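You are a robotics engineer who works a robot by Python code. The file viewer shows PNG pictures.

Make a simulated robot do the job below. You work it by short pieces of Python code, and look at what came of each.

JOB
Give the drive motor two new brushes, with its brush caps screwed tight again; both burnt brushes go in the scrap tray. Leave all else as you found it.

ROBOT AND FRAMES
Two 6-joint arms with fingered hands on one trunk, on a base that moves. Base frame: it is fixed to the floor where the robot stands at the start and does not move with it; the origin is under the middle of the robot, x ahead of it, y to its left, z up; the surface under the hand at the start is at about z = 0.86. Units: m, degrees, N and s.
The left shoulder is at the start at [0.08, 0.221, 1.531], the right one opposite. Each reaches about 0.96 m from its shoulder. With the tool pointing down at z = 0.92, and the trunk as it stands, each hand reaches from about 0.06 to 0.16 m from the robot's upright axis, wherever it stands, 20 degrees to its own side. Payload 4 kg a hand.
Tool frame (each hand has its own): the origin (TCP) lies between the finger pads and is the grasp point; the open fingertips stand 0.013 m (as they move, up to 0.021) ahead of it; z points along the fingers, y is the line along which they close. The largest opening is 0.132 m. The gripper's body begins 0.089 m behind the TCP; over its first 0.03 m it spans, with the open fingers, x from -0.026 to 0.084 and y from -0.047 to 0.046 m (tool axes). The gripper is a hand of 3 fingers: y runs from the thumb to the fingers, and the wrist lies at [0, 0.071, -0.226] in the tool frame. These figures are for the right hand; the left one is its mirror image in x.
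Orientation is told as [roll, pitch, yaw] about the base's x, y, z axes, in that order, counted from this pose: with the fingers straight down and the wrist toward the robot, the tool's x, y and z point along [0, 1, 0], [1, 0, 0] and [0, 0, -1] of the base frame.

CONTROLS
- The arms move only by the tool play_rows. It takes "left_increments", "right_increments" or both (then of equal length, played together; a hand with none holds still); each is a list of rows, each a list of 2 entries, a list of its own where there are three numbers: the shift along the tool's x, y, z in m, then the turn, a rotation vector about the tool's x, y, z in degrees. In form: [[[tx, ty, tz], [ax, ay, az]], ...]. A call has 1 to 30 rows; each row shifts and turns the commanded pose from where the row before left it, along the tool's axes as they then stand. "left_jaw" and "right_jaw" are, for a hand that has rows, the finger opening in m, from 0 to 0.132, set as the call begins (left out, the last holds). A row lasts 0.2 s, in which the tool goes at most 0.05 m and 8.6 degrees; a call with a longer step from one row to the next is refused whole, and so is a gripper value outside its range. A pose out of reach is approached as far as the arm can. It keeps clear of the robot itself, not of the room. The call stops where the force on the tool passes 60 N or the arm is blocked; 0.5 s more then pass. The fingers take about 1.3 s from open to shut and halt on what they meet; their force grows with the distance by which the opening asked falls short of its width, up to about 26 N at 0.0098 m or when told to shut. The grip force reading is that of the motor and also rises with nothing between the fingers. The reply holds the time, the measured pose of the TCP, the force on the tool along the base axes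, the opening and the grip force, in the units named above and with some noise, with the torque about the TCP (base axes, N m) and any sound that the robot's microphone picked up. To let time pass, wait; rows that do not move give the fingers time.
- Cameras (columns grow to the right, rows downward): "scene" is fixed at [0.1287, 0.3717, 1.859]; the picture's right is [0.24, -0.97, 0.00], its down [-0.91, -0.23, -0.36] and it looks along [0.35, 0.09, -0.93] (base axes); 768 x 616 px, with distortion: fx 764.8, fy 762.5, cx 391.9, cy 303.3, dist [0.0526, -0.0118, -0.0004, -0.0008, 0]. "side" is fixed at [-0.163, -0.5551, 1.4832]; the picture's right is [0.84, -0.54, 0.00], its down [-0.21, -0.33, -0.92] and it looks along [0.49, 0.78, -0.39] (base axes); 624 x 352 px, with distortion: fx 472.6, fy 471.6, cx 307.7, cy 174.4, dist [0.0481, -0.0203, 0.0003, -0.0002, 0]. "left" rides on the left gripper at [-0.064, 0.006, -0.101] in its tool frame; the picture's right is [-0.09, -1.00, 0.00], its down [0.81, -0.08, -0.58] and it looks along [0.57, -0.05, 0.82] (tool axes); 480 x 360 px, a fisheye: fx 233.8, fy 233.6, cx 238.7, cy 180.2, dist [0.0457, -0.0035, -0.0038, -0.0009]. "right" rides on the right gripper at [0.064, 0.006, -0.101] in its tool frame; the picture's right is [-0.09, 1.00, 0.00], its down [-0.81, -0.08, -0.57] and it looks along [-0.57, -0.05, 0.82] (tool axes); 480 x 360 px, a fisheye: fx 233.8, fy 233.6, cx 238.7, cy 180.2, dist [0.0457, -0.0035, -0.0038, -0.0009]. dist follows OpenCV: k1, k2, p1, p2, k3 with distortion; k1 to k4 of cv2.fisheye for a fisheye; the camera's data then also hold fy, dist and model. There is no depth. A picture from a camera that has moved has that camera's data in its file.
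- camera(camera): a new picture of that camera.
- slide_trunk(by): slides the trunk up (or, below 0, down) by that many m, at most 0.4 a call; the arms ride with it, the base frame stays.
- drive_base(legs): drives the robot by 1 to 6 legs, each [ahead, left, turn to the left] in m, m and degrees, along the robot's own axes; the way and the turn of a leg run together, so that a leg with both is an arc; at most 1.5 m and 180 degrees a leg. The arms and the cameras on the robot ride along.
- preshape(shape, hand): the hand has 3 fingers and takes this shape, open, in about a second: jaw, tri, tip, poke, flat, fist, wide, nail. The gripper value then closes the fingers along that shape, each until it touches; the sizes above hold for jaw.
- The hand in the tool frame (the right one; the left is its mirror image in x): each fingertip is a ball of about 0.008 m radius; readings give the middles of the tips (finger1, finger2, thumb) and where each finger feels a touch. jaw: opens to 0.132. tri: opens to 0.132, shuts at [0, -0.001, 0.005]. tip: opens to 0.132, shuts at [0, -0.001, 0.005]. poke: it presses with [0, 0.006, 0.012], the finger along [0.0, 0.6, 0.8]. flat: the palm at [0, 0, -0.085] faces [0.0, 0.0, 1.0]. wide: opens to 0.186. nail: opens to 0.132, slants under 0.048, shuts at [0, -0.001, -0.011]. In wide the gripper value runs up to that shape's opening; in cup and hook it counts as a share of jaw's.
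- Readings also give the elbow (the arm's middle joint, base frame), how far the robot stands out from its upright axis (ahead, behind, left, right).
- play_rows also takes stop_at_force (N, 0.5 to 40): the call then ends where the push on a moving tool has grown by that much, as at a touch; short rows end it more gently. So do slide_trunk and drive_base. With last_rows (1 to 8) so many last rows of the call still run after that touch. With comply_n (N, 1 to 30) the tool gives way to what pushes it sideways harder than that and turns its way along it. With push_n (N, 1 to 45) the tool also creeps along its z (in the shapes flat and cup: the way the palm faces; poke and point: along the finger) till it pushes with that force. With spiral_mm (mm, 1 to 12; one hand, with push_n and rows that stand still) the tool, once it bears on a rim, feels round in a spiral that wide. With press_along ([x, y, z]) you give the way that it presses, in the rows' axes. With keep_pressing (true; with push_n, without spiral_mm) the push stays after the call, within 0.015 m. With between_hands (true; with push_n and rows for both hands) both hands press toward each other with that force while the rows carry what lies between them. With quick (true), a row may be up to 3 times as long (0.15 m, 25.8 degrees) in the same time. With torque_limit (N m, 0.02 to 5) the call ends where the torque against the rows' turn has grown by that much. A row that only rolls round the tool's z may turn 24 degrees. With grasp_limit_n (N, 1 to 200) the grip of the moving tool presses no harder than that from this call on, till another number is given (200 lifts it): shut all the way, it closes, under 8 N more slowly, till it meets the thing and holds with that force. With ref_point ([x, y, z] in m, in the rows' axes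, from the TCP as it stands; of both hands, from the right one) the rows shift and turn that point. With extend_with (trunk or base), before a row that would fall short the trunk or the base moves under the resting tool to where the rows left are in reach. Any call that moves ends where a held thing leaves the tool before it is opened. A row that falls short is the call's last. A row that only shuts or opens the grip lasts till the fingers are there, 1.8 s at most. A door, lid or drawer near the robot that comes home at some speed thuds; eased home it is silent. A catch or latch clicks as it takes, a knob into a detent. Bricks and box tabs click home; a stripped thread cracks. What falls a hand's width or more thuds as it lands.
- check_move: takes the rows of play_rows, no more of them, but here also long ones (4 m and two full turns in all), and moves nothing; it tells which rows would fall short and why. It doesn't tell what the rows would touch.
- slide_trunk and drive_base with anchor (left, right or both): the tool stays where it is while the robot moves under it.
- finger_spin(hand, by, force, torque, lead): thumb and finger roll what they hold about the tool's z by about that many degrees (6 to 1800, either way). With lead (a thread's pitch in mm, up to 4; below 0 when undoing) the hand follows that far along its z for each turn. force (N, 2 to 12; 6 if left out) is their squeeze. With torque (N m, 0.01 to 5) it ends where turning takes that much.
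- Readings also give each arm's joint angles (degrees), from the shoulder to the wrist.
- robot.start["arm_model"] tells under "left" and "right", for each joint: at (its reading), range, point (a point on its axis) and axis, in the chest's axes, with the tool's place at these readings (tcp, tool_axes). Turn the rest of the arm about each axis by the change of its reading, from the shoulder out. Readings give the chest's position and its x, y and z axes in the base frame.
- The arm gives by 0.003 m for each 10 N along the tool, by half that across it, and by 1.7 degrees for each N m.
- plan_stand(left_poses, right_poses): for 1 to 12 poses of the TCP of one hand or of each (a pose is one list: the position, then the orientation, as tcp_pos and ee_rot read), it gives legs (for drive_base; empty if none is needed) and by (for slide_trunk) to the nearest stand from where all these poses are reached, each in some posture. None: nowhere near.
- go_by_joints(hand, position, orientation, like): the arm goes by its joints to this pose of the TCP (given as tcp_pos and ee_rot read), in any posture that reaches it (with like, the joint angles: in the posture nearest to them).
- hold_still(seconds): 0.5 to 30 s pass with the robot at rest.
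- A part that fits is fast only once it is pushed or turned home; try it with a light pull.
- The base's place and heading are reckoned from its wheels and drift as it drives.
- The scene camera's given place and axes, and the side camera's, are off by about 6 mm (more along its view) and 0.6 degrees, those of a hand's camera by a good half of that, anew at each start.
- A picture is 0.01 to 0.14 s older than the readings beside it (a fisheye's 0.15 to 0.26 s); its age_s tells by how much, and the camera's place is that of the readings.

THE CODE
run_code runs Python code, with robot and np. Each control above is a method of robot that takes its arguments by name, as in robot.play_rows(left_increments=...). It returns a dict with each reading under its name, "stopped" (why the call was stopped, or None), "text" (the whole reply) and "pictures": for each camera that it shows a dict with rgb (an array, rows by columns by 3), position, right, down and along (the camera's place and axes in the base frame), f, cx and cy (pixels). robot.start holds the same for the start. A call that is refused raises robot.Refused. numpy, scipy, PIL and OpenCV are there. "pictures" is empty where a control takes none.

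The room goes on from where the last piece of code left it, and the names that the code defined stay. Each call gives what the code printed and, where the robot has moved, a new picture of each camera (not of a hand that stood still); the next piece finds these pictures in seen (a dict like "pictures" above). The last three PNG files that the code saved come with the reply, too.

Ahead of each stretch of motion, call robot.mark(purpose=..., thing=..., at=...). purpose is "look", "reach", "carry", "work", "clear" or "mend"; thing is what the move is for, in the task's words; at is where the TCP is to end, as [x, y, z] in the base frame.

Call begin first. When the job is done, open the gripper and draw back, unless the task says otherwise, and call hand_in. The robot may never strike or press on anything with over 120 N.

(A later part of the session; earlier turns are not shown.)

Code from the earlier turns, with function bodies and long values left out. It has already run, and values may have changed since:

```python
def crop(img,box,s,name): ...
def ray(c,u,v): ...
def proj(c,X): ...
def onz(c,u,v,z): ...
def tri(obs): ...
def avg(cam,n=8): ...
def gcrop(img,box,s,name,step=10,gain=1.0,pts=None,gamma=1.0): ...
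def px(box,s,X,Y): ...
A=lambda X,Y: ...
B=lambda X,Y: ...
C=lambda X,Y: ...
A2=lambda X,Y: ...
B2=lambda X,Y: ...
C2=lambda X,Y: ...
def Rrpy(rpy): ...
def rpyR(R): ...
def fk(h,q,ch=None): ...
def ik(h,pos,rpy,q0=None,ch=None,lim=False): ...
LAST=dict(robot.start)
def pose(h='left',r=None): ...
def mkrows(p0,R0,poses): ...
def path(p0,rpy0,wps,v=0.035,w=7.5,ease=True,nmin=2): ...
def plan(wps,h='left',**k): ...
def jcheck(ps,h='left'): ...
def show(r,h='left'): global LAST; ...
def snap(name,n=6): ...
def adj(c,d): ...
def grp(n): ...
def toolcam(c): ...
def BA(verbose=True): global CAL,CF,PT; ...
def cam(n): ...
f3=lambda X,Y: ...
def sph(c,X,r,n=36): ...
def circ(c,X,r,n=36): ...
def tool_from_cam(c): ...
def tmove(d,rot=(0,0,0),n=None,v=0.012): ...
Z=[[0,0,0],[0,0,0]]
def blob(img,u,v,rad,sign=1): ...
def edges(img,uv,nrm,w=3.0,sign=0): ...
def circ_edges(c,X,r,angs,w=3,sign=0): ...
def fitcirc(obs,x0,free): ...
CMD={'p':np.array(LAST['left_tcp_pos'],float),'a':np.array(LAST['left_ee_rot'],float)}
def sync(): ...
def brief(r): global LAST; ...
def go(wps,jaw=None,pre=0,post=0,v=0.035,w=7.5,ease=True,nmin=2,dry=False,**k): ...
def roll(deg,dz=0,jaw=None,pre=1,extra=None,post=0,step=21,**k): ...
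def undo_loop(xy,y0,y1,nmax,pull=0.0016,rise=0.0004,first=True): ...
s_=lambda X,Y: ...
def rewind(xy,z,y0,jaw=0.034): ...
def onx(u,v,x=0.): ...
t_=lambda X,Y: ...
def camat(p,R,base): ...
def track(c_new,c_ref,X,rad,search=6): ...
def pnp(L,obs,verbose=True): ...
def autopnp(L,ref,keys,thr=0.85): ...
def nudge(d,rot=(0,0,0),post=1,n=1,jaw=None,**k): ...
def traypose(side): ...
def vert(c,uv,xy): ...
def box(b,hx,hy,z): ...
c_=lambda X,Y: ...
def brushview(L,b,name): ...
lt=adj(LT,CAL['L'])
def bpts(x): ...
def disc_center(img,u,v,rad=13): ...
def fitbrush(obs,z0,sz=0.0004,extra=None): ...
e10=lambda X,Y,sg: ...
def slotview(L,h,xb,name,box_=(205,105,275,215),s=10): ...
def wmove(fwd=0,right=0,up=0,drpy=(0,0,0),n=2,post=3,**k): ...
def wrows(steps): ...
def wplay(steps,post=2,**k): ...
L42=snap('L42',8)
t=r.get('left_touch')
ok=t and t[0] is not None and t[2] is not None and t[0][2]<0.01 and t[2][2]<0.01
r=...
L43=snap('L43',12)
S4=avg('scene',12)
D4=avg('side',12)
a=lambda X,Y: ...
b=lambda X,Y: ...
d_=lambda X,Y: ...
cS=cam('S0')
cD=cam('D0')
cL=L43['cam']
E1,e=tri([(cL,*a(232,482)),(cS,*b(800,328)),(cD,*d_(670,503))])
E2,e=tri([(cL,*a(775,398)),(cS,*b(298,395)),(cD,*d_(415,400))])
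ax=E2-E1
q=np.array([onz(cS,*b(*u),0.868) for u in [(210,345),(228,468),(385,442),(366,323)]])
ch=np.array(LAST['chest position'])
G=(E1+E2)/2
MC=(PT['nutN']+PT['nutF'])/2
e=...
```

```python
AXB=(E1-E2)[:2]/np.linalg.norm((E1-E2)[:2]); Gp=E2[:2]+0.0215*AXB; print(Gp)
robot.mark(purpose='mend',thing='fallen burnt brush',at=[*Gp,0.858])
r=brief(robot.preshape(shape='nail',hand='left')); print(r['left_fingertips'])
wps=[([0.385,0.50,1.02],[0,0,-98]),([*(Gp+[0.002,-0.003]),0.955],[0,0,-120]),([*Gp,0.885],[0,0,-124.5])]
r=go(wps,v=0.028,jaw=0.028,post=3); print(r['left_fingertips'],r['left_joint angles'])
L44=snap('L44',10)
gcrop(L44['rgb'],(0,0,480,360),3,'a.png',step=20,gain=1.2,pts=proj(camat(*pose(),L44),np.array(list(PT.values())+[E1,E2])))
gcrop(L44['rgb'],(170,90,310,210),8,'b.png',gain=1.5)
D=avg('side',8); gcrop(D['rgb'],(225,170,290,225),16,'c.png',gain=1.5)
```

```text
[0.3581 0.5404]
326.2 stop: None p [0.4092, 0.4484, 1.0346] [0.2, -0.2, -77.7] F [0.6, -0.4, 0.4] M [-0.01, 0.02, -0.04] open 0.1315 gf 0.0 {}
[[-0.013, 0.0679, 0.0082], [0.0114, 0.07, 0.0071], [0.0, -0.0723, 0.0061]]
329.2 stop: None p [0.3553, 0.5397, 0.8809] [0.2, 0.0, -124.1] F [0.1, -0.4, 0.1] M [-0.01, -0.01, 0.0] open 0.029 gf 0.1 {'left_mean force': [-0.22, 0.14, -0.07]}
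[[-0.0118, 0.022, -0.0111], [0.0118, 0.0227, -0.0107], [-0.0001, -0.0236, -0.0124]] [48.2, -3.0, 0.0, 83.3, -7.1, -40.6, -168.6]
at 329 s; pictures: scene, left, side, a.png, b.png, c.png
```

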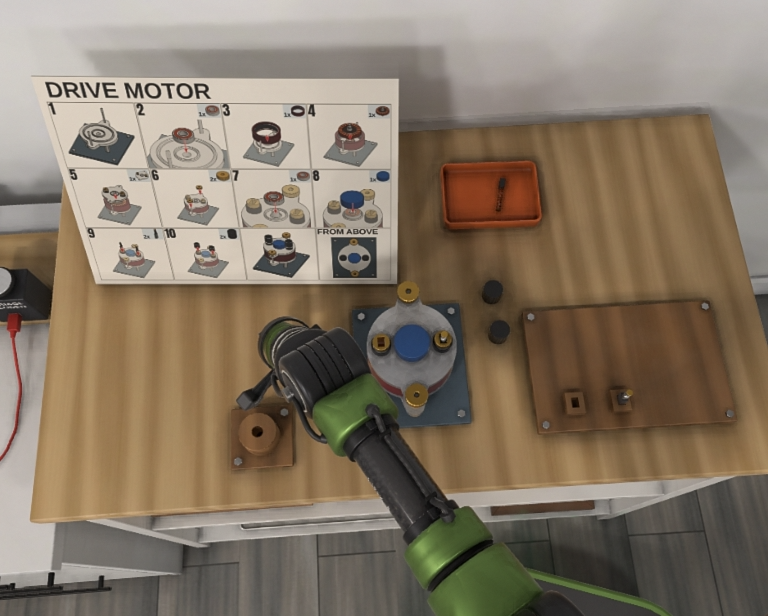

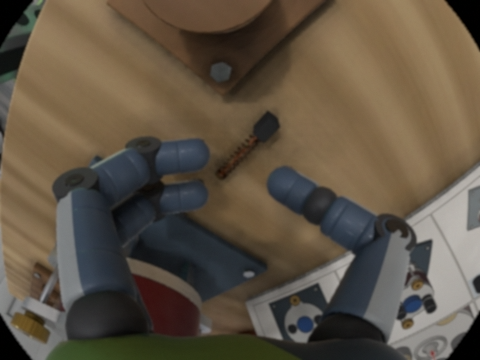

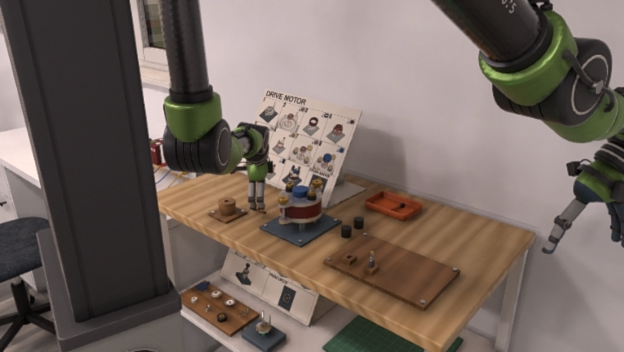

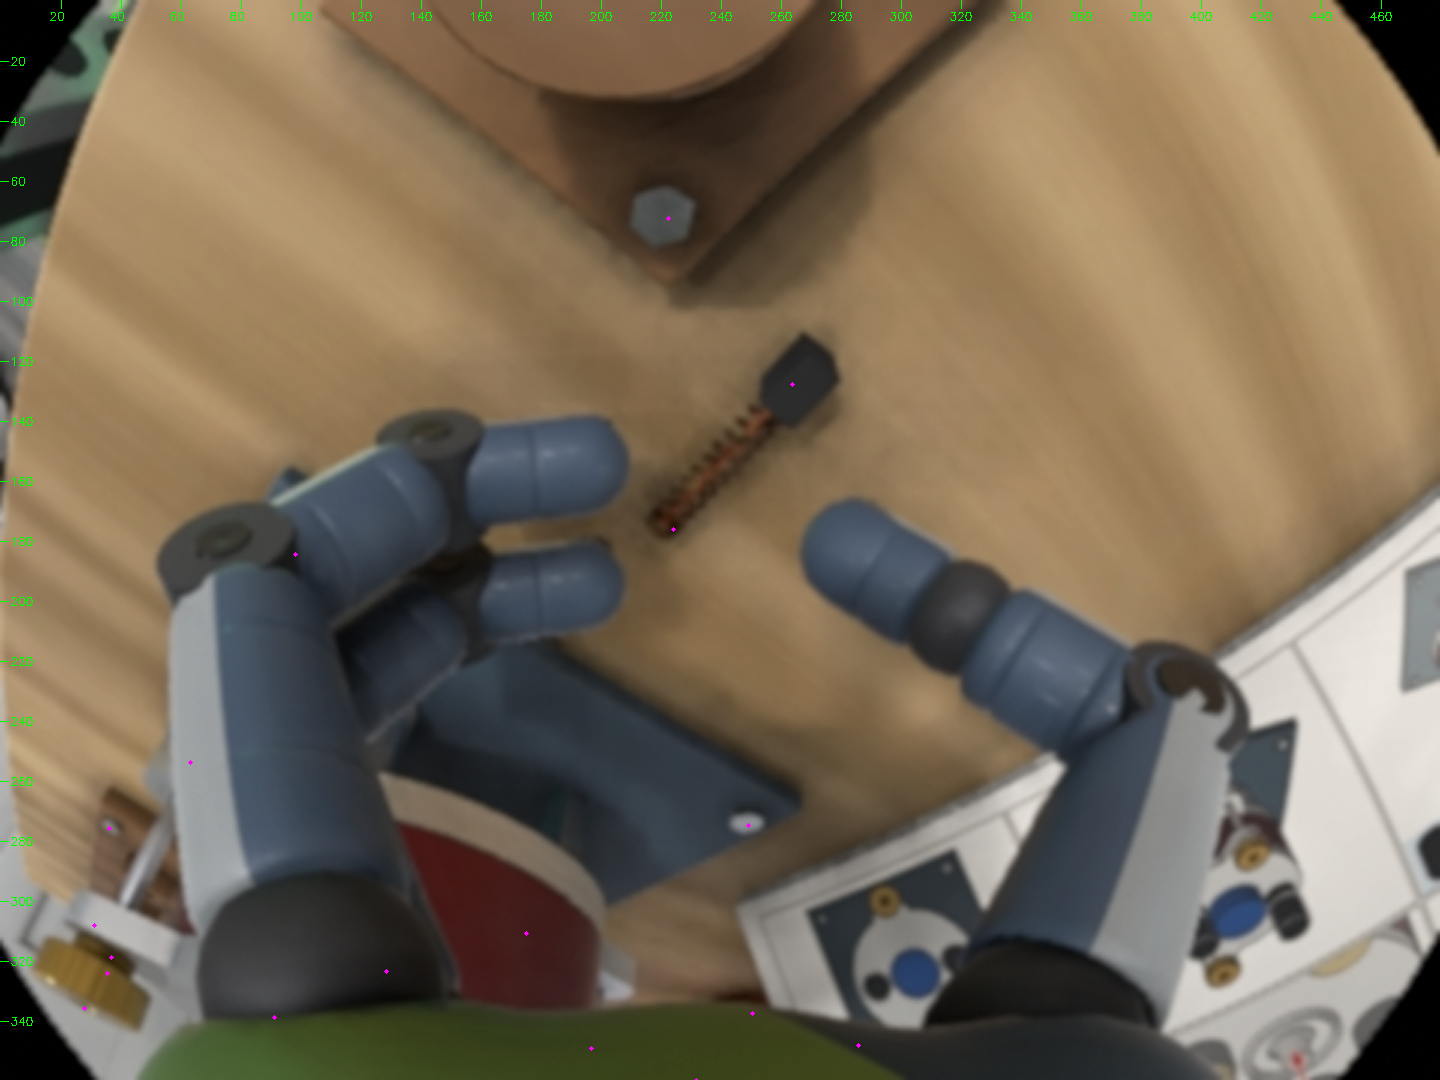

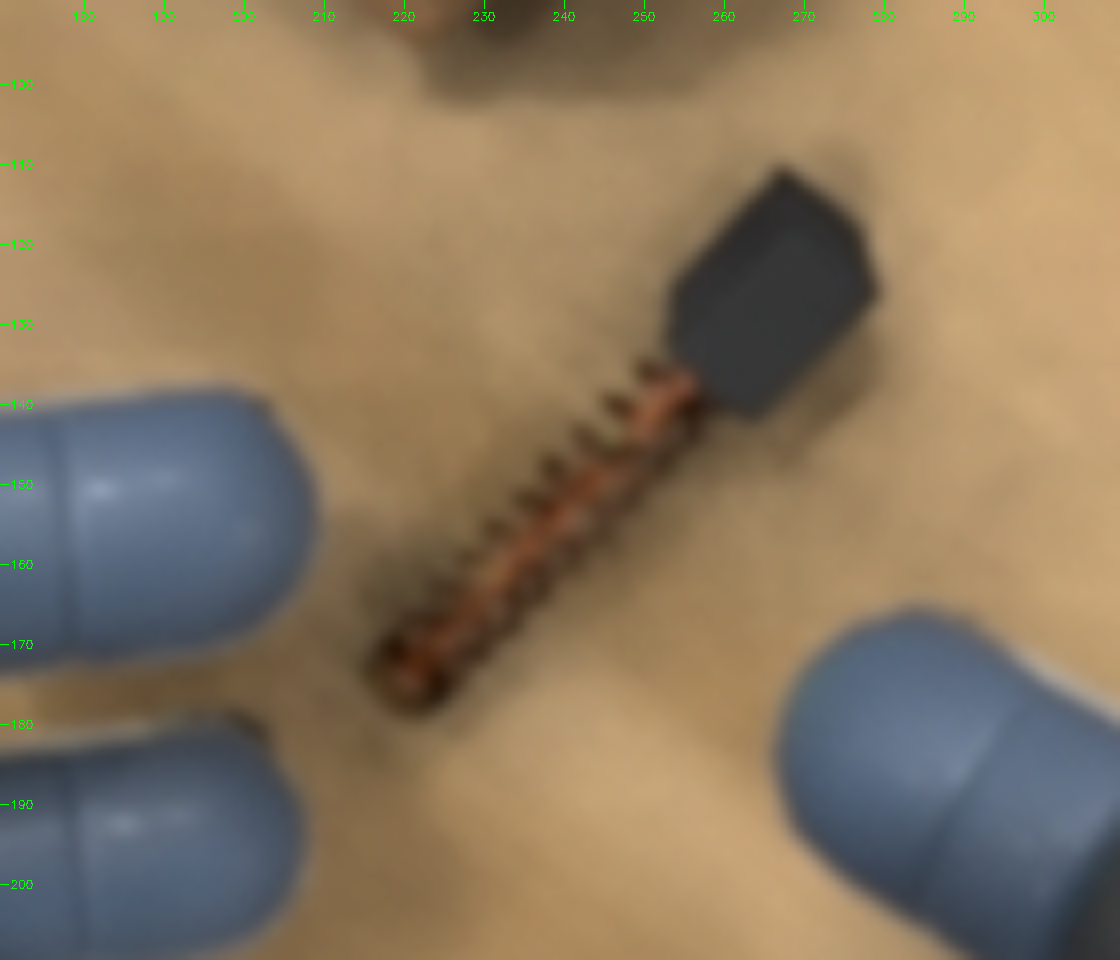

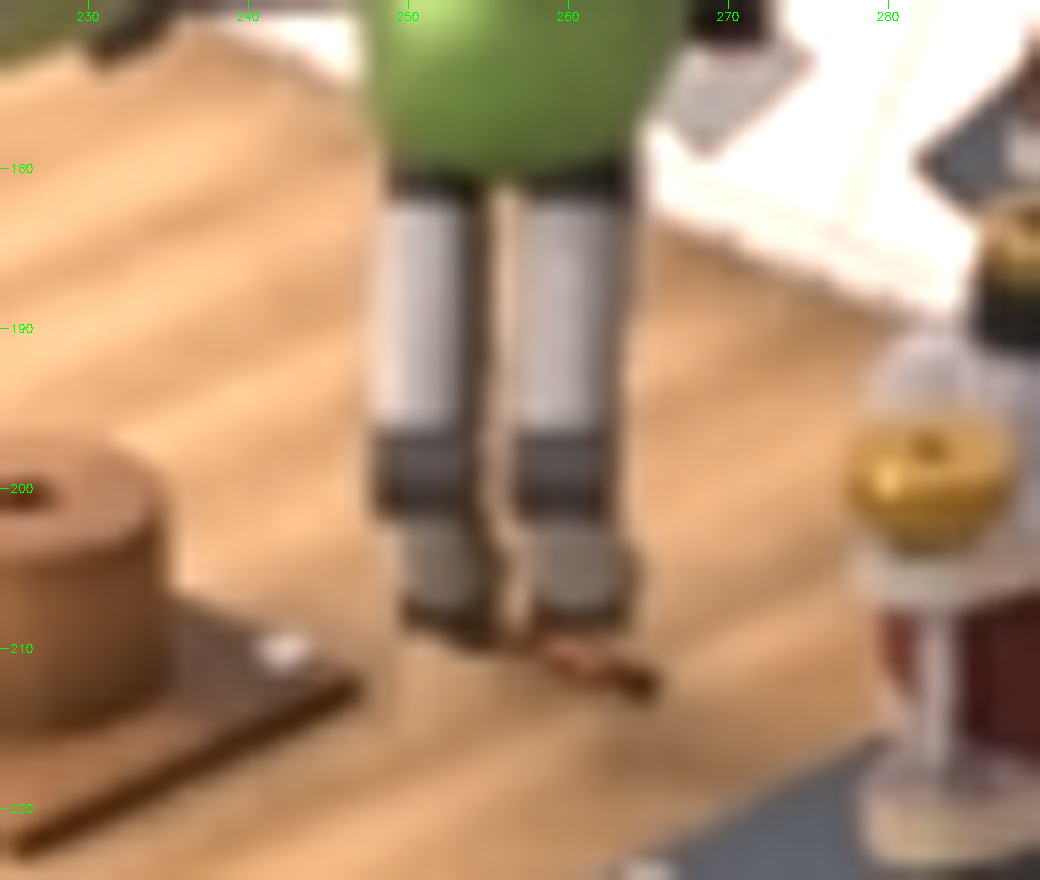

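```python
b=lambda X,Y:px((170,90),8,X,Y)
p,R=pnp(L44,{'sB':f3(662,216),'mFL':f3(746,823),'bNL':f3(110,828)})
c=L44['cam']
for nm,u,z in [('disc',b(410,675),0.862),('junction',b(682,392),0.8635),('blocktop',b(785,315),0.870),('plate corner',f3(668,281),0.866)]:
    X=onz(c,*u,z); print(nm,X,R.T@(X-p))
print(CMD)
```

```text
pnp [0.3559 0.5404 0.8816] [   0.19    0.06 -124.26] read [0.3553 0.5397 0.8809] res {'sB': [-0.0, 0.0], 'mFL': [0.1, 0.0], 'bNL': [-0.1, -0.1]}
disc [0.3655 0.5228 0.862 ] [0.0178 0.0091 0.0197]
junction [0.3533 0.5526 0.8635] [-0.009  -0.0087  0.0181]
blocktop [0.3486 0.5621 0.87  ] [-0.0182 -0.0139  0.0116]
plate corner [0.3215 0.5503 0.866 ] [-0.034   0.0112  0.0155]
{'p': array([0.3581, 0.5404, 0.885 ]), 'a': array([   0. ,    0. , -124.5])}
at 329 s; pictures: none, as the robot has not moved
```

```python
r=go([([*Gp,0.862],[0,0,-125.5])],v=0.008,post=0)
r=brief(robot.play_rows(left_increments=[Z]*7,push_n=3)); sync(); print(r['left_fingertips'])
L45=snap('L45',8)
gcrop(L45['rgb'],(170,100,310,230),8,'b.png',gain=1.5)
```

```text
330.8 stop: None p [0.3578, 0.5387, 0.86] [0.1, 0.0, -125.3] F [-0.7, -0.3, -0.1] M [-0.01, 0.03, 0.02] open 0.0289 gf 0.1 {}
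332.5 stop: None p [0.3581, 0.5394, 0.8581] [0.1, 0.1, -125.0] F [0.3, 2.0, 4.9] M [0.08, -0.04, -0.02] open 0.0288 gf 0.1 {'left_mean force': [0.3, 0.42, 2.02], 'left_touch': [None, None, [-0.0012, -0.0223, -0.0028]]}
[[-0.0118, 0.022, -0.0111], [0.0118, 0.0227, -0.0107], [-0.0001, -0.0236, -0.0124]]
at 333 s; pictures: scene, left, side, b.png
```

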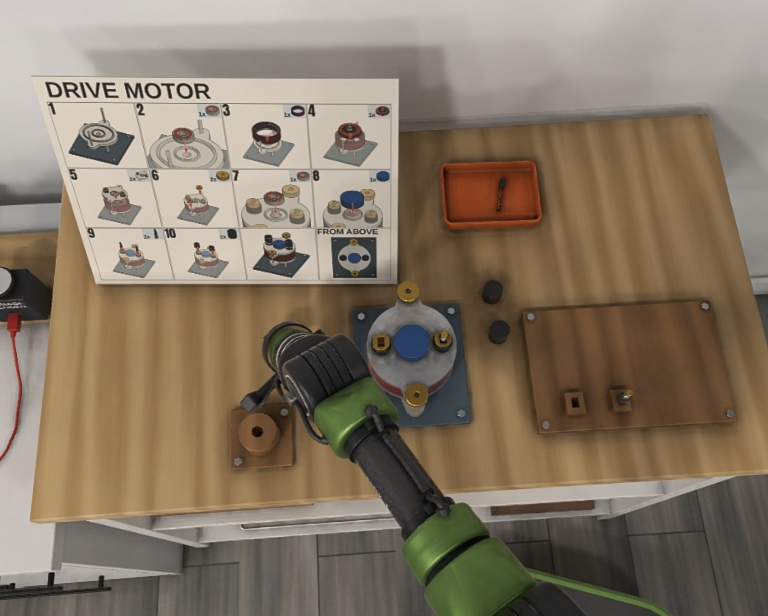

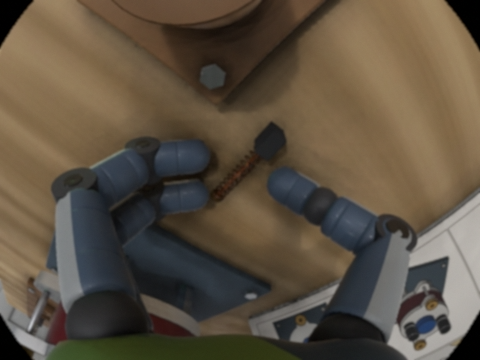

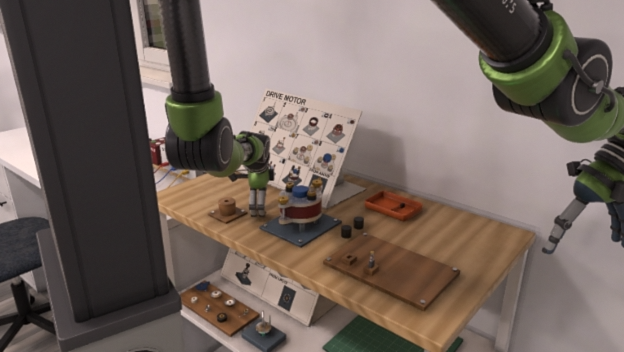

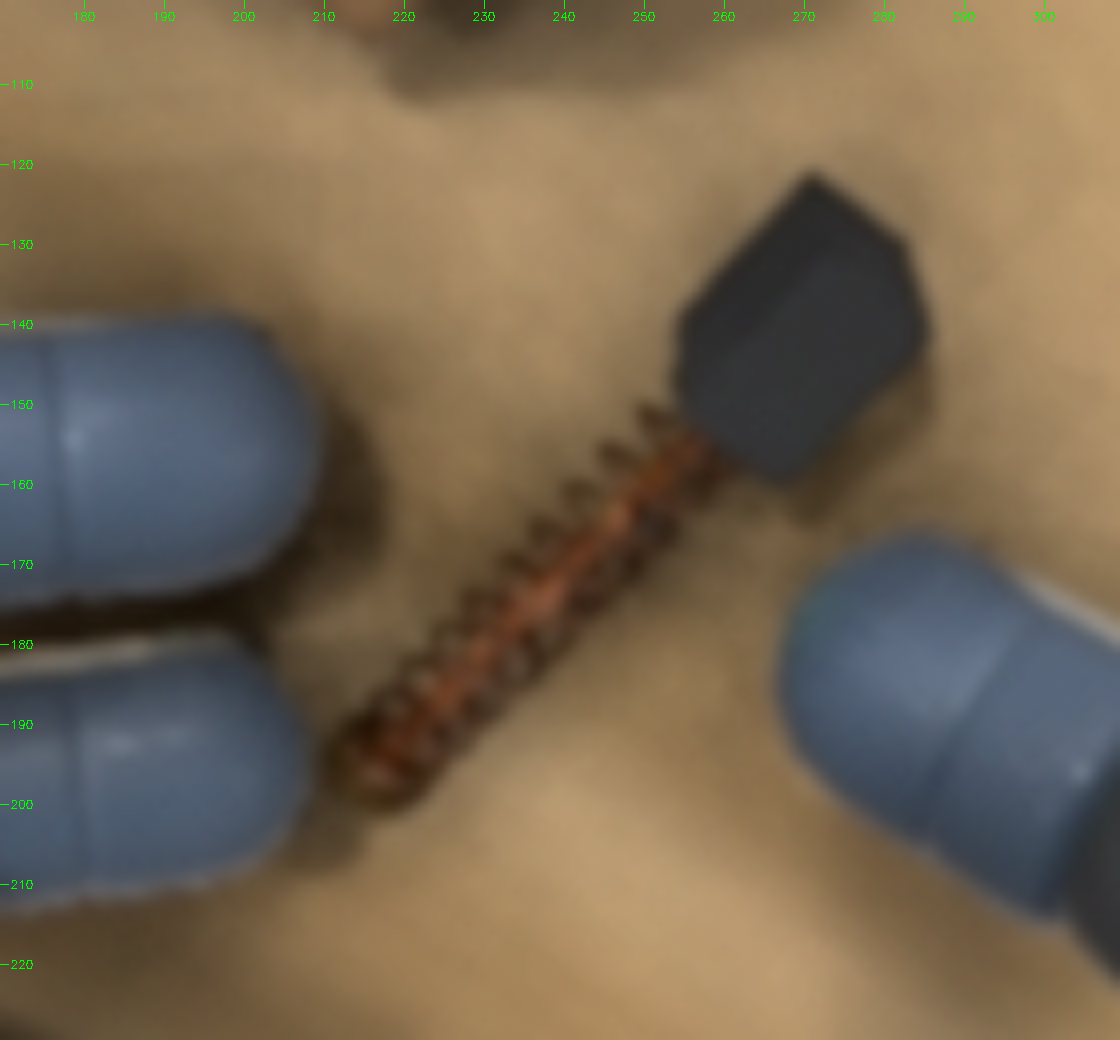

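```python
r=brief(robot.play_rows(left_increments=[Z]*6,left_jaw=0.0,grasp_limit_n=5,push_n=3)); sync(); print(r['left_fingertips'])
L46=snap('L46',8)
gcrop(L46['rgb'],(170,100,310,230),8,'b.png',gain=1.8)
```

```text
335.1 stop: None p [0.3576, 0.5389, 0.8579] [0.2, -0.1, -125.2] F [1.5, -0.1, 2.6] M [0.0, 0.02, -0.02] open 0.0041 gf 5.3 {'left_mean force': [0.89, 0.01, 2.65], 'left_touch': [[-0.0111, 0.0023, -0.0085], [0.0121, 0.004, -0.0086], [-0.0005, -0.0051, -0.008]]}
[[-0.0121, 0.0087, -0.0108], [0.0119, 0.0114, -0.0116], [0.0001, -0.0098, -0.0134]]
at 335 s; pictures: scene, left, side, b.png
```

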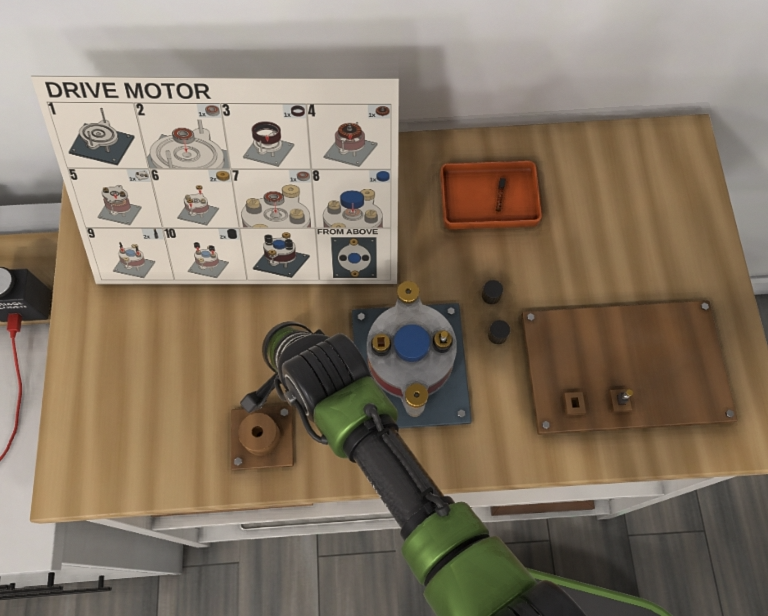

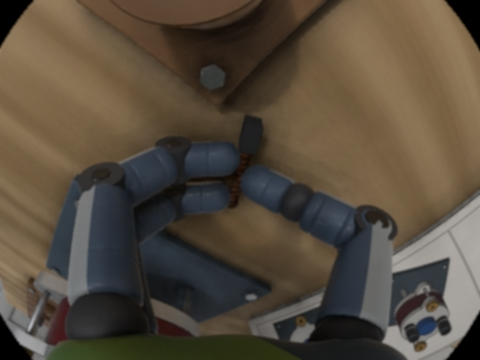

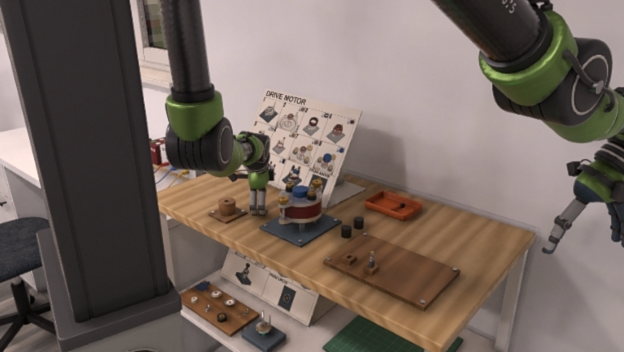

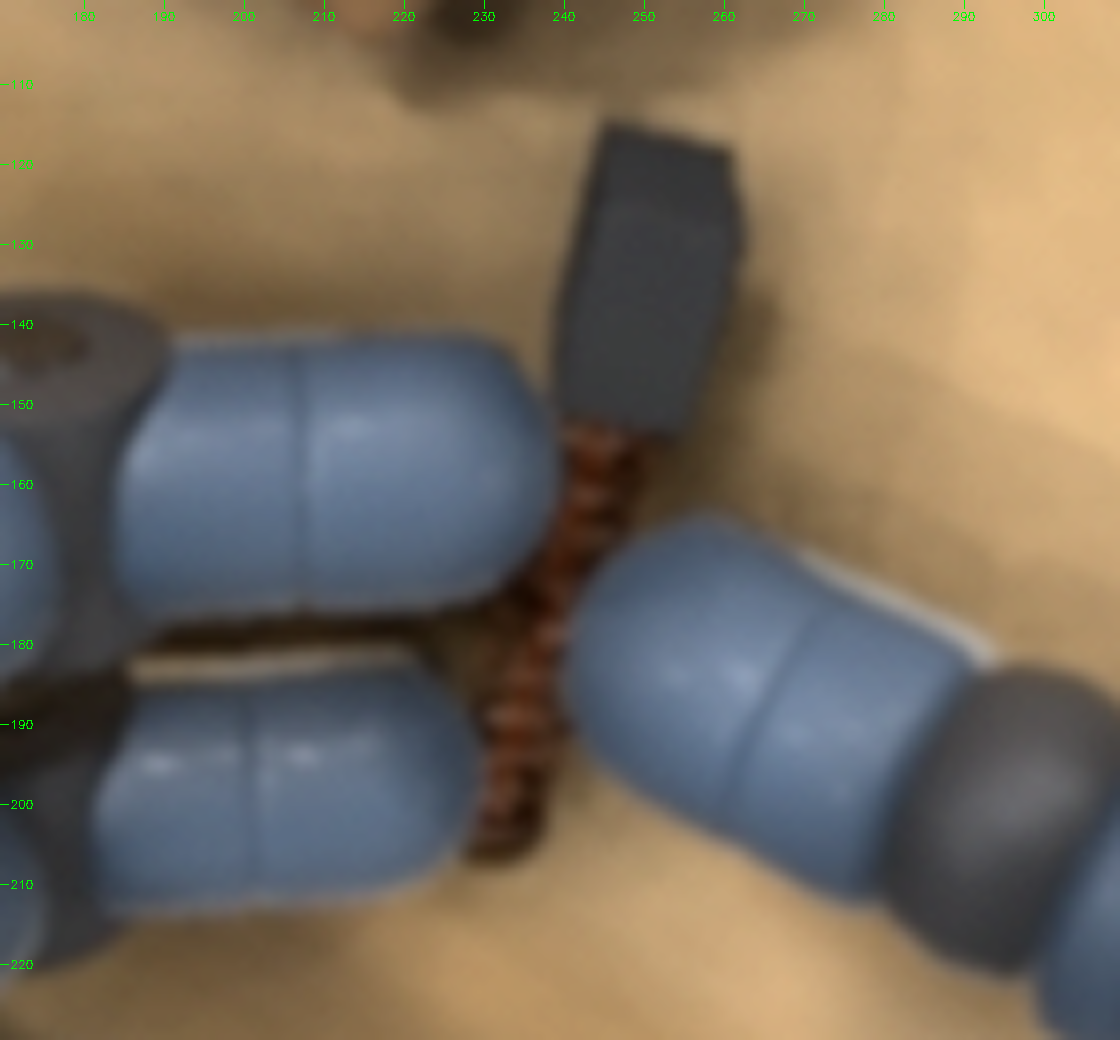

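```python
r=brief(robot.play_rows(left_increments=[[[0,0,-0.004],[0,0,0]],[[0,0,-0.008],[0,0,0]],[[0,0,-0.008],[0,0,0]],Z,Z])); CMD['p'][2]+=0.02; print(r['left_fingertips'])
L47=snap('L47',8)
gcrop(L47['rgb'],(170,100,310,230),8,'b.png',gain=1.8)
```

```text
336.5 stop: None p [0.3575, 0.5376, 0.8753] [0.2, -0.2, -125.2] F [-0.1, -0.5, -0.1] M [-0.03, 0.0, 0.0] open 0.0017 gf 4.5 {'left_mean force': [-0.1, -0.14, 0.35], 'left_touch': [[-0.0067, 0.0026, -0.0039], None, [-0.0046, -0.0061, -0.0031]]}
[[-0.0119, 0.0074, -0.0109], [0.0121, 0.008, -0.0116], [0.0002, -0.0083, -0.013]]
at 337 s; pictures: scene, left, side, b.png
```

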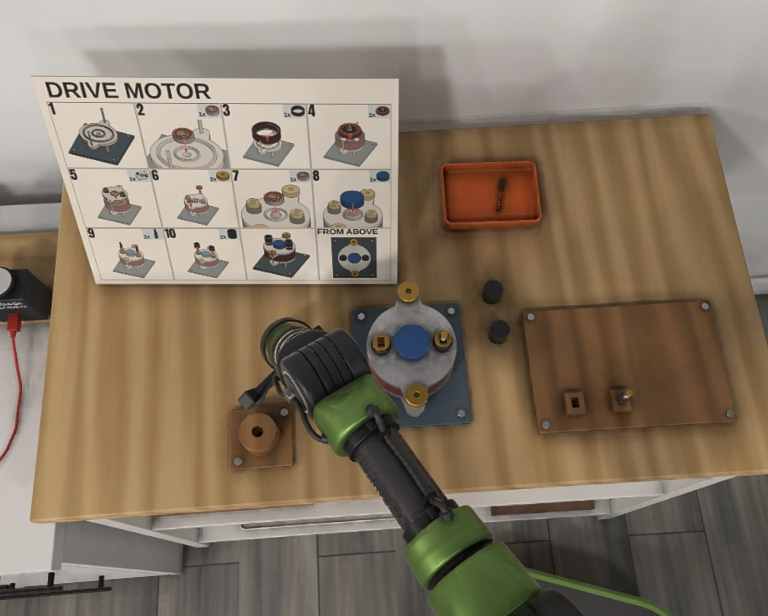

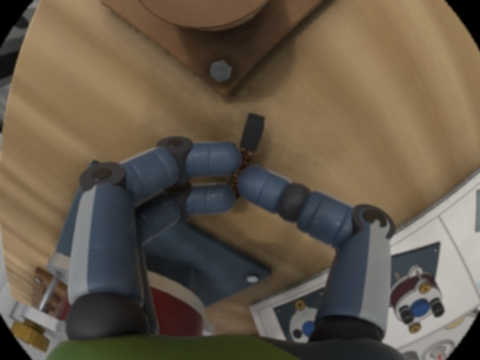

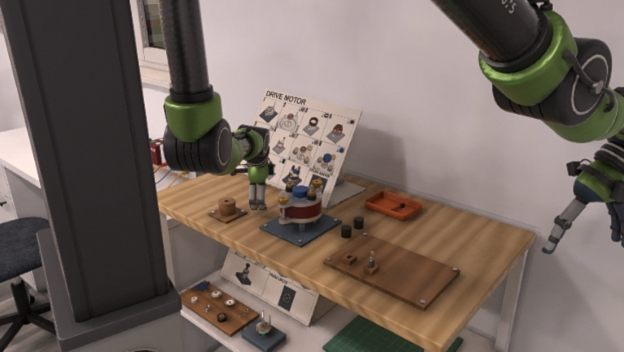

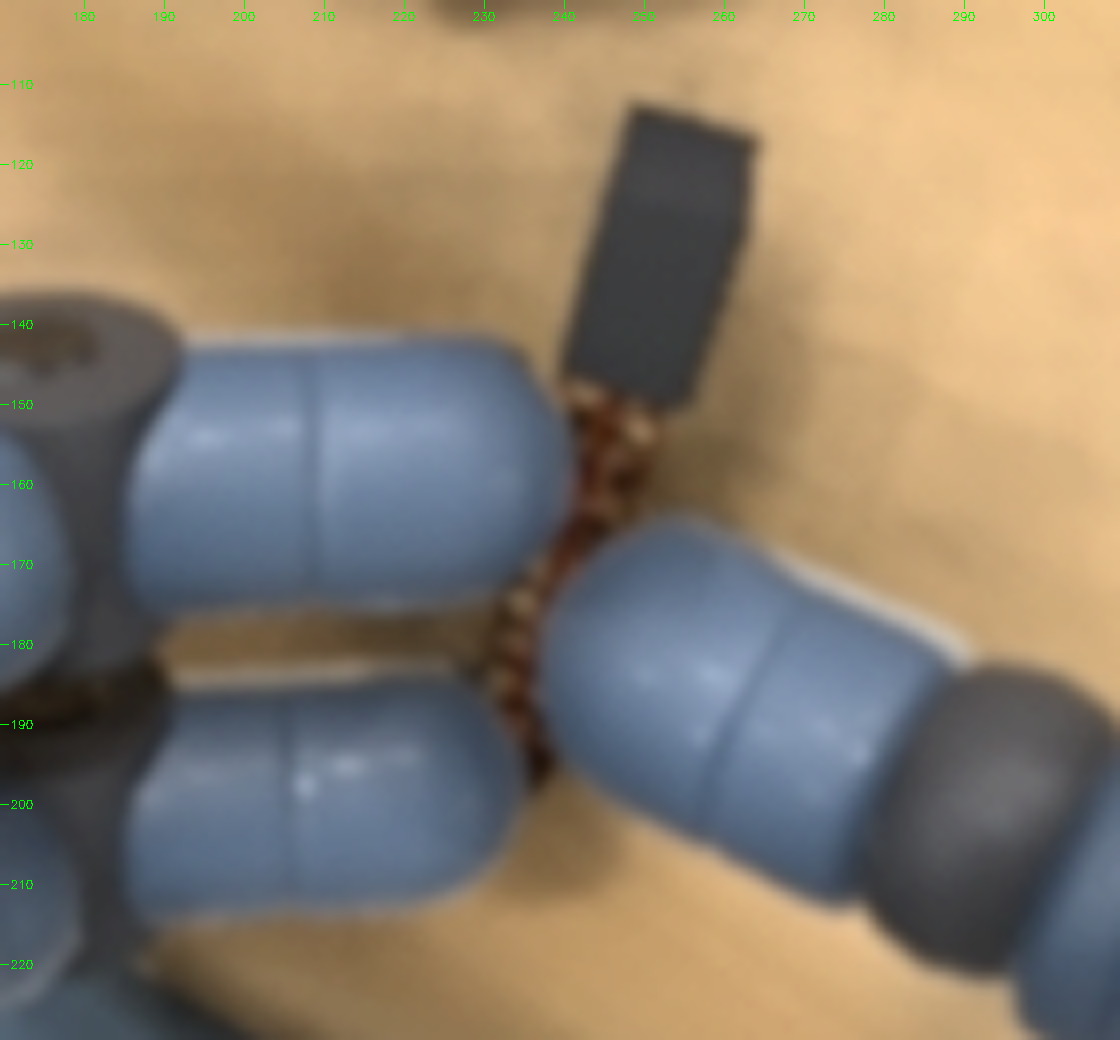

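```python
r=brief(robot.hold_still(seconds=2.0)); print(r['left_fingertips'])
L48=snap('L48',8)
gcrop(L48['rgb'],(170,100,310,230),8,'b.png',gain=1.8)
D=avg('side',8); gcrop(D['rgb'],(235,185,280,225),22,'c.png',gain=1.5)
```

```text
338.5 stop: None p [0.3576, 0.5377, 0.8753] [0.2, -0.1, -125.0] F [0.0, 0.4, -0.5] M [-0.02, -0.04, -0.02] open 0.0 gf 4.4 {'left_mean force': [-0.08, 0.09, -0.09], 'left_touch': [[-0.0074, 0.0022, -0.0038], None, [-0.0056, -0.0054, -0.002]]}
[[-0.0127, 0.0073, -0.0097], [0.0114, 0.0056, -0.0128], [0.0004, -0.0077, -0.0121]]
at 339 s; pictures: scene, side, b.png, c.png
```

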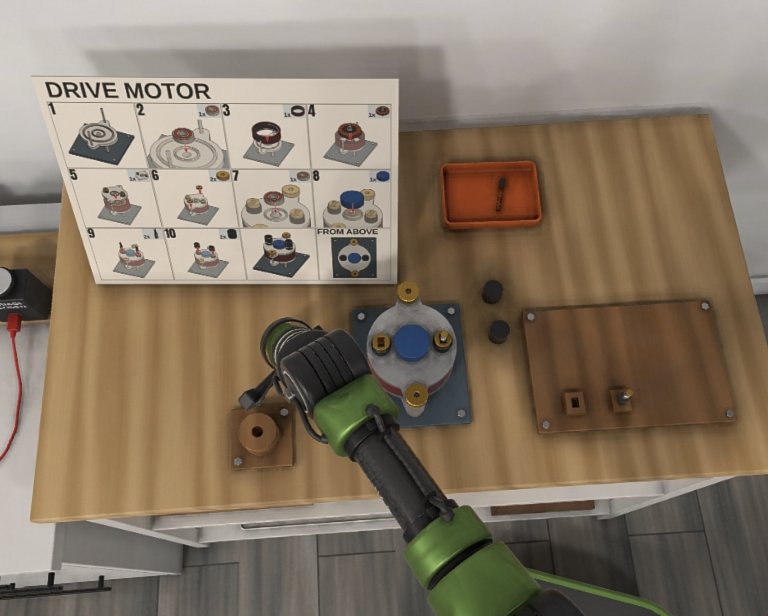

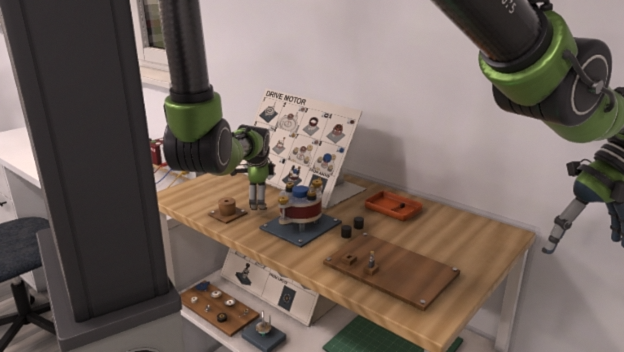

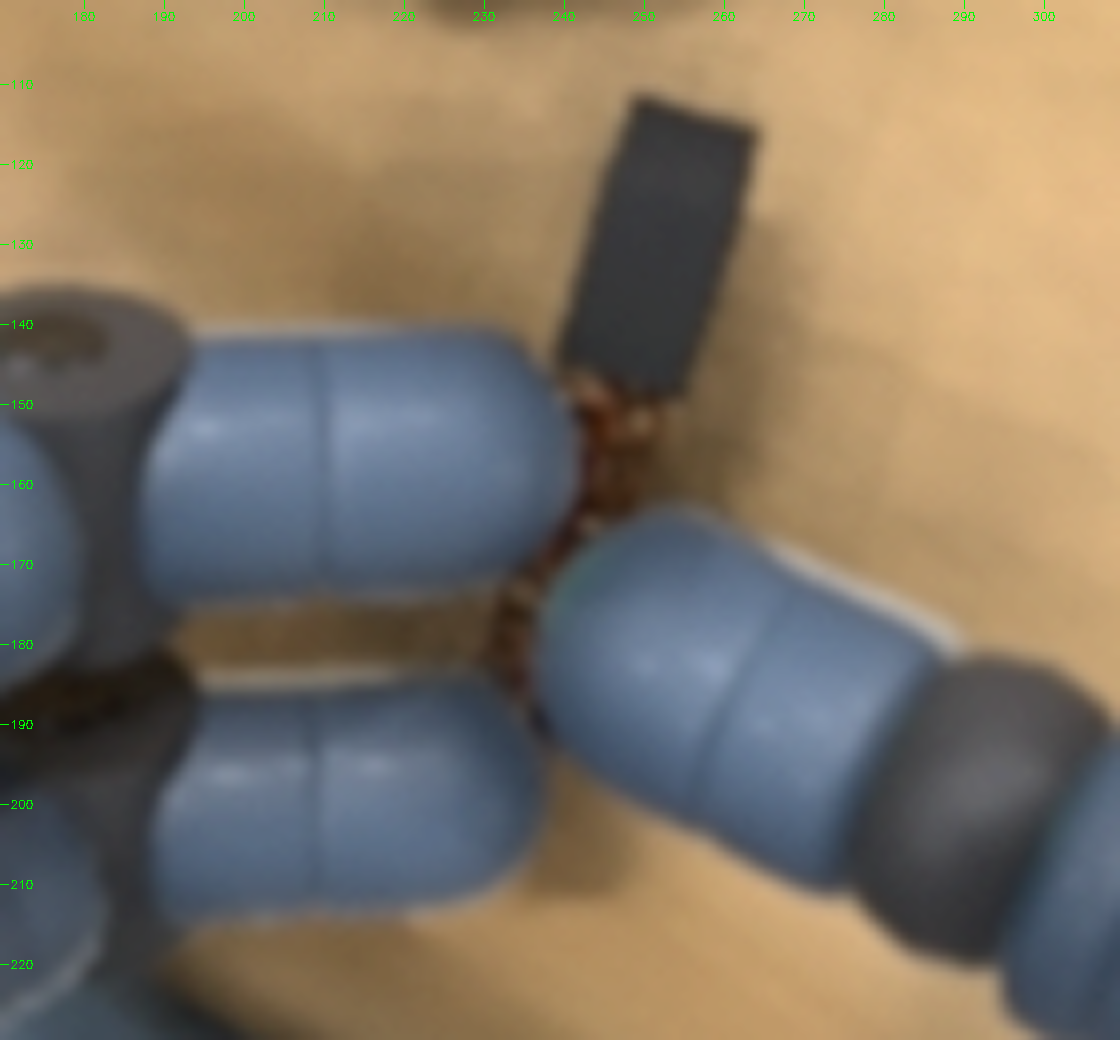

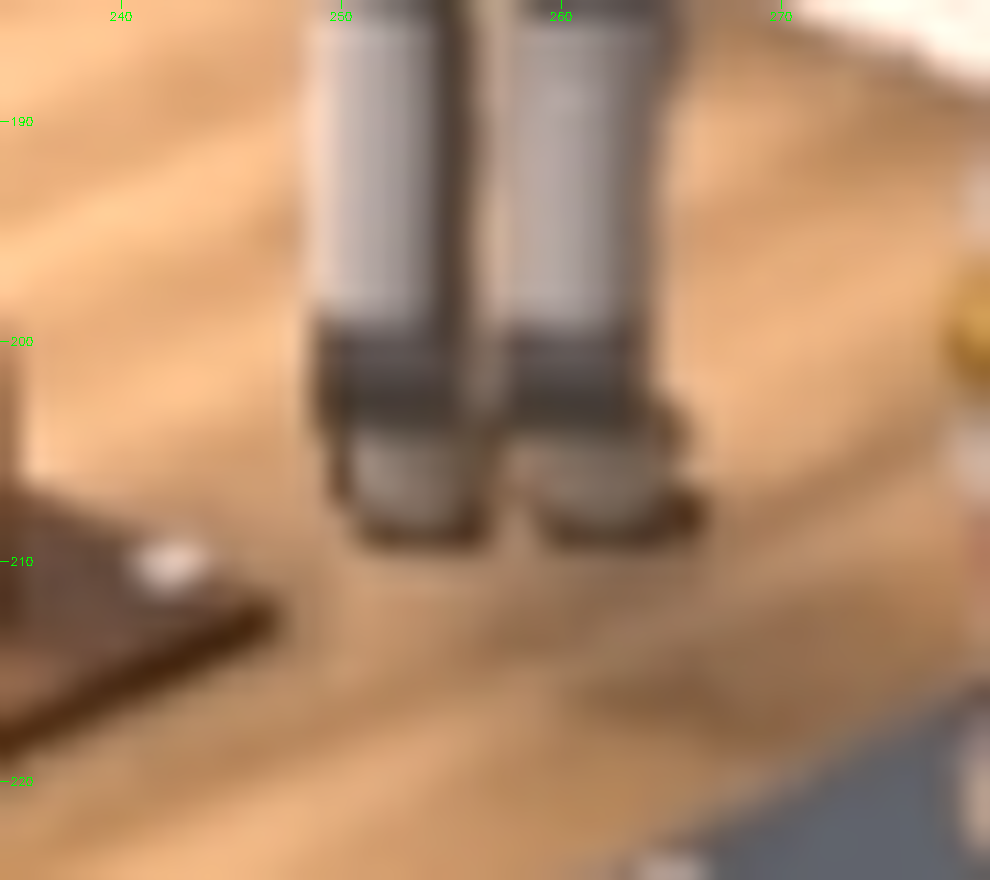

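```python
Rn=Rrpy([0,0,-125.2]); p1=CMD['p']+Rn@[0.016,-0.022,0]
r=go([([*p1[:2],CMD['p'][2]-0.002],[0,0,-125.2]),([*p1[:2],0.8635],[0,0,-125.2])],v=0.007,post=1)
L49=snap('L49',4)
r=brief(robot.play_rows(left_increments=[Z,Z,Z],left_jaw=0.02))
L50=snap('L50',8)
gcrop(L49['rgb'],(170,100,310,230),6,'a.png',gain=1.8)
gcrop(L50['rgb'],(170,100,310,230),8,'b.png',gain=1.8)
```

```text
340.5 stop: None p [0.3842, 0.5477, 0.8629] [-0.3, 0.2, -125.0] F [0.6, 1.0, 2.1] M [0.03, 0.01, 0.0] open 0.0 gf 5.2 {'left_touch': [[-0.0074, 0.0016, -0.0034], [0.0073, -0.0002, -0.006], [-0.0042, -0.0049, -0.0027]]}
342.1 stop: None p [0.3834, 0.5475, 0.8608] [-0.3, 0.0, -125.0] F [0.1, 0.5, 0.3] M [-0.04, 0.03, -0.02] open 0.0203 gf 0.0 {'left_mean force': [-0.02, -0.01, 1.03]}
at 342 s; pictures: scene, left, side, a.png, b.png
```

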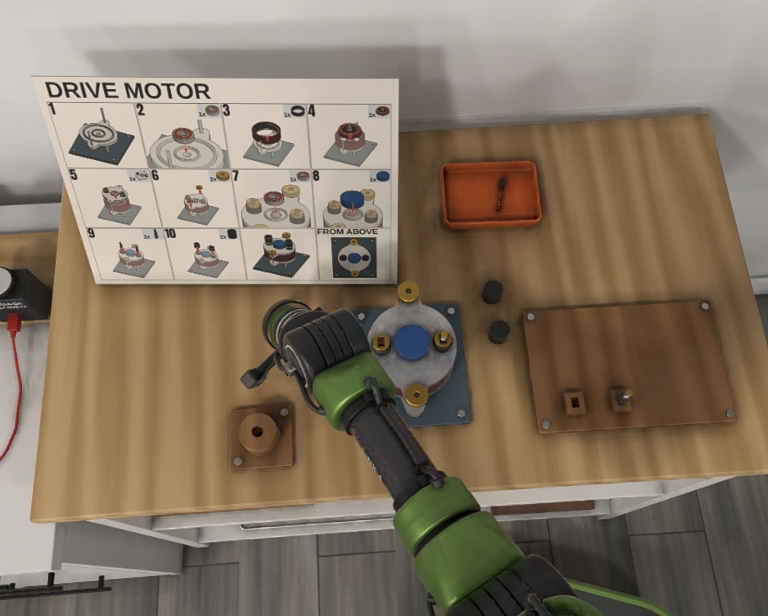

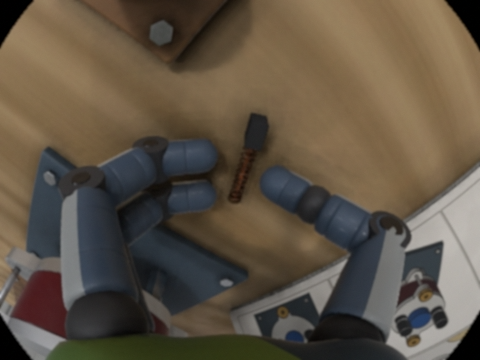

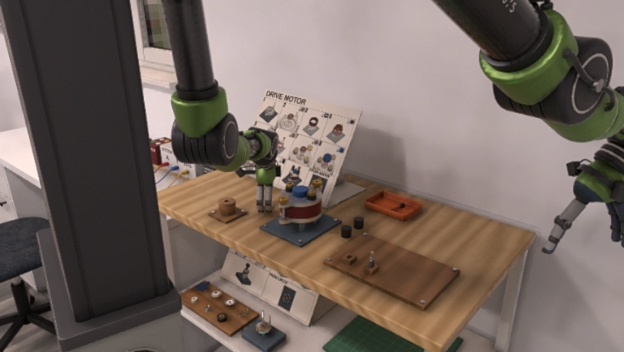

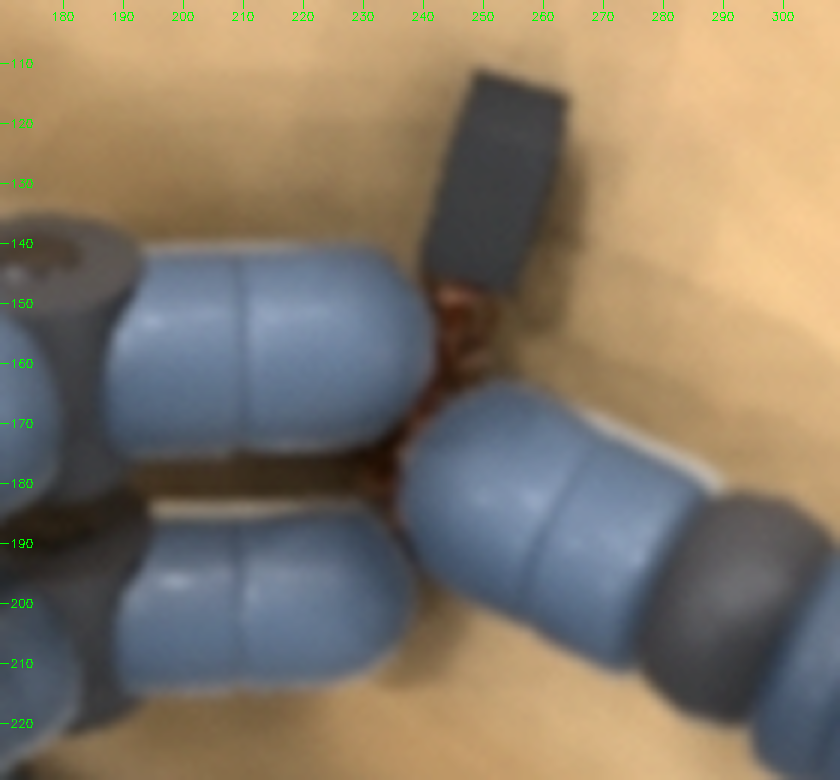

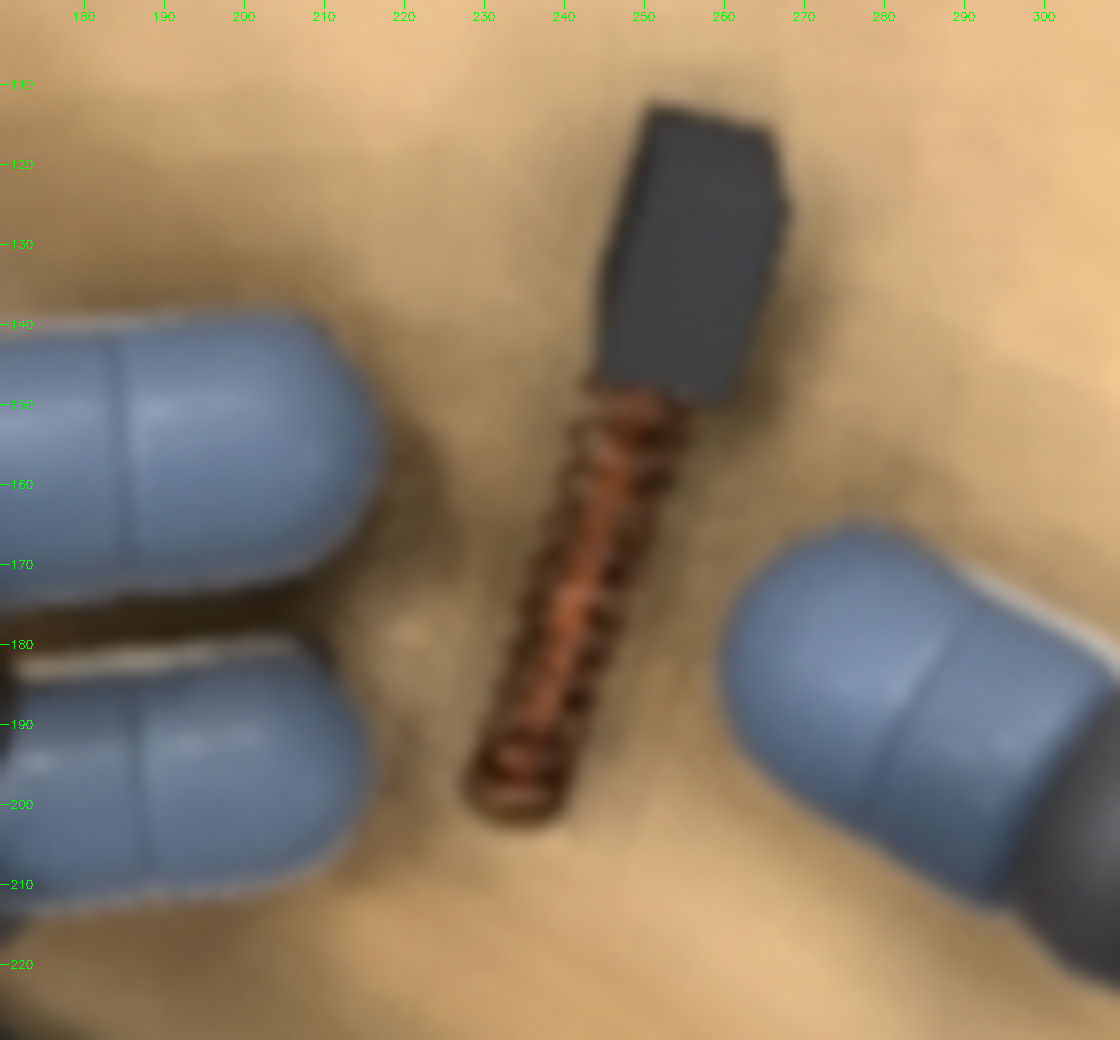

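```python
b=lambda X,Y:px((170,100),8,X,Y)
p,R=pnp(L50,{'sB':blob(L50['rgb'],161.5,32.5,15),'mFL':blob(L50['rgb'],226.5,283,8),'mNL':(50,178)})
def tz(uv,z):
    o,d=ray(lt,*uv); return o+d*(z-o[2])/d[2]
for zb in [0.0,0.002]:
    A_=[tz(b(650,103),zb),tz(b(770,130),zb)]; B_=[tz(b(597,380),zb-0.012),tz(b(722,410),zb-0.012),tz(b(792,212),zb-0.012)]
    print(zb,np.array(A_+B_),'mid',np.mean(A_+B_[:2],0),'disc',tz(b(515,785),zb-0.004))
print(CMD)
```

```text
pnp [0.3835 0.5481 0.8617] [  -0.33   -0.15 -125.22] read [0.3834 0.5475 0.8608] res {'sB': [0.1, 0.2], 'mFL': [0.2, -0.1], 'mNL': [-0.8, -0.1]}
0.0 [[-0.0301 -0.0031  0.    ]
 [-0.0292 -0.0101  0.    ]
 [-0.0182 -0.0011 -0.012 ]
 [-0.0171 -0.0081 -0.012 ]
 [-0.029  -0.0101 -0.012 ]] mid [-0.0237 -0.0056 -0.006 ] disc [ 0.0168  0.0006 -0.004 ]
0.002 [[-0.0295 -0.0032  0.002 ]
 [-0.0286 -0.0104  0.002 ]
 [-0.0172 -0.0012 -0.01  ]
 [-0.0161 -0.0084 -0.01  ]
 [-0.0282 -0.0104 -0.01  ]] mid [-0.0228 -0.0058 -0.004 ] disc [ 0.0184  0.0005 -0.002 ]
{'p': array([0.3834, 0.5477, 0.8635]), 'a': array([   0. ,    0. , -125.2])}
at 342 s; pictures: none, as the robot has not moved
```

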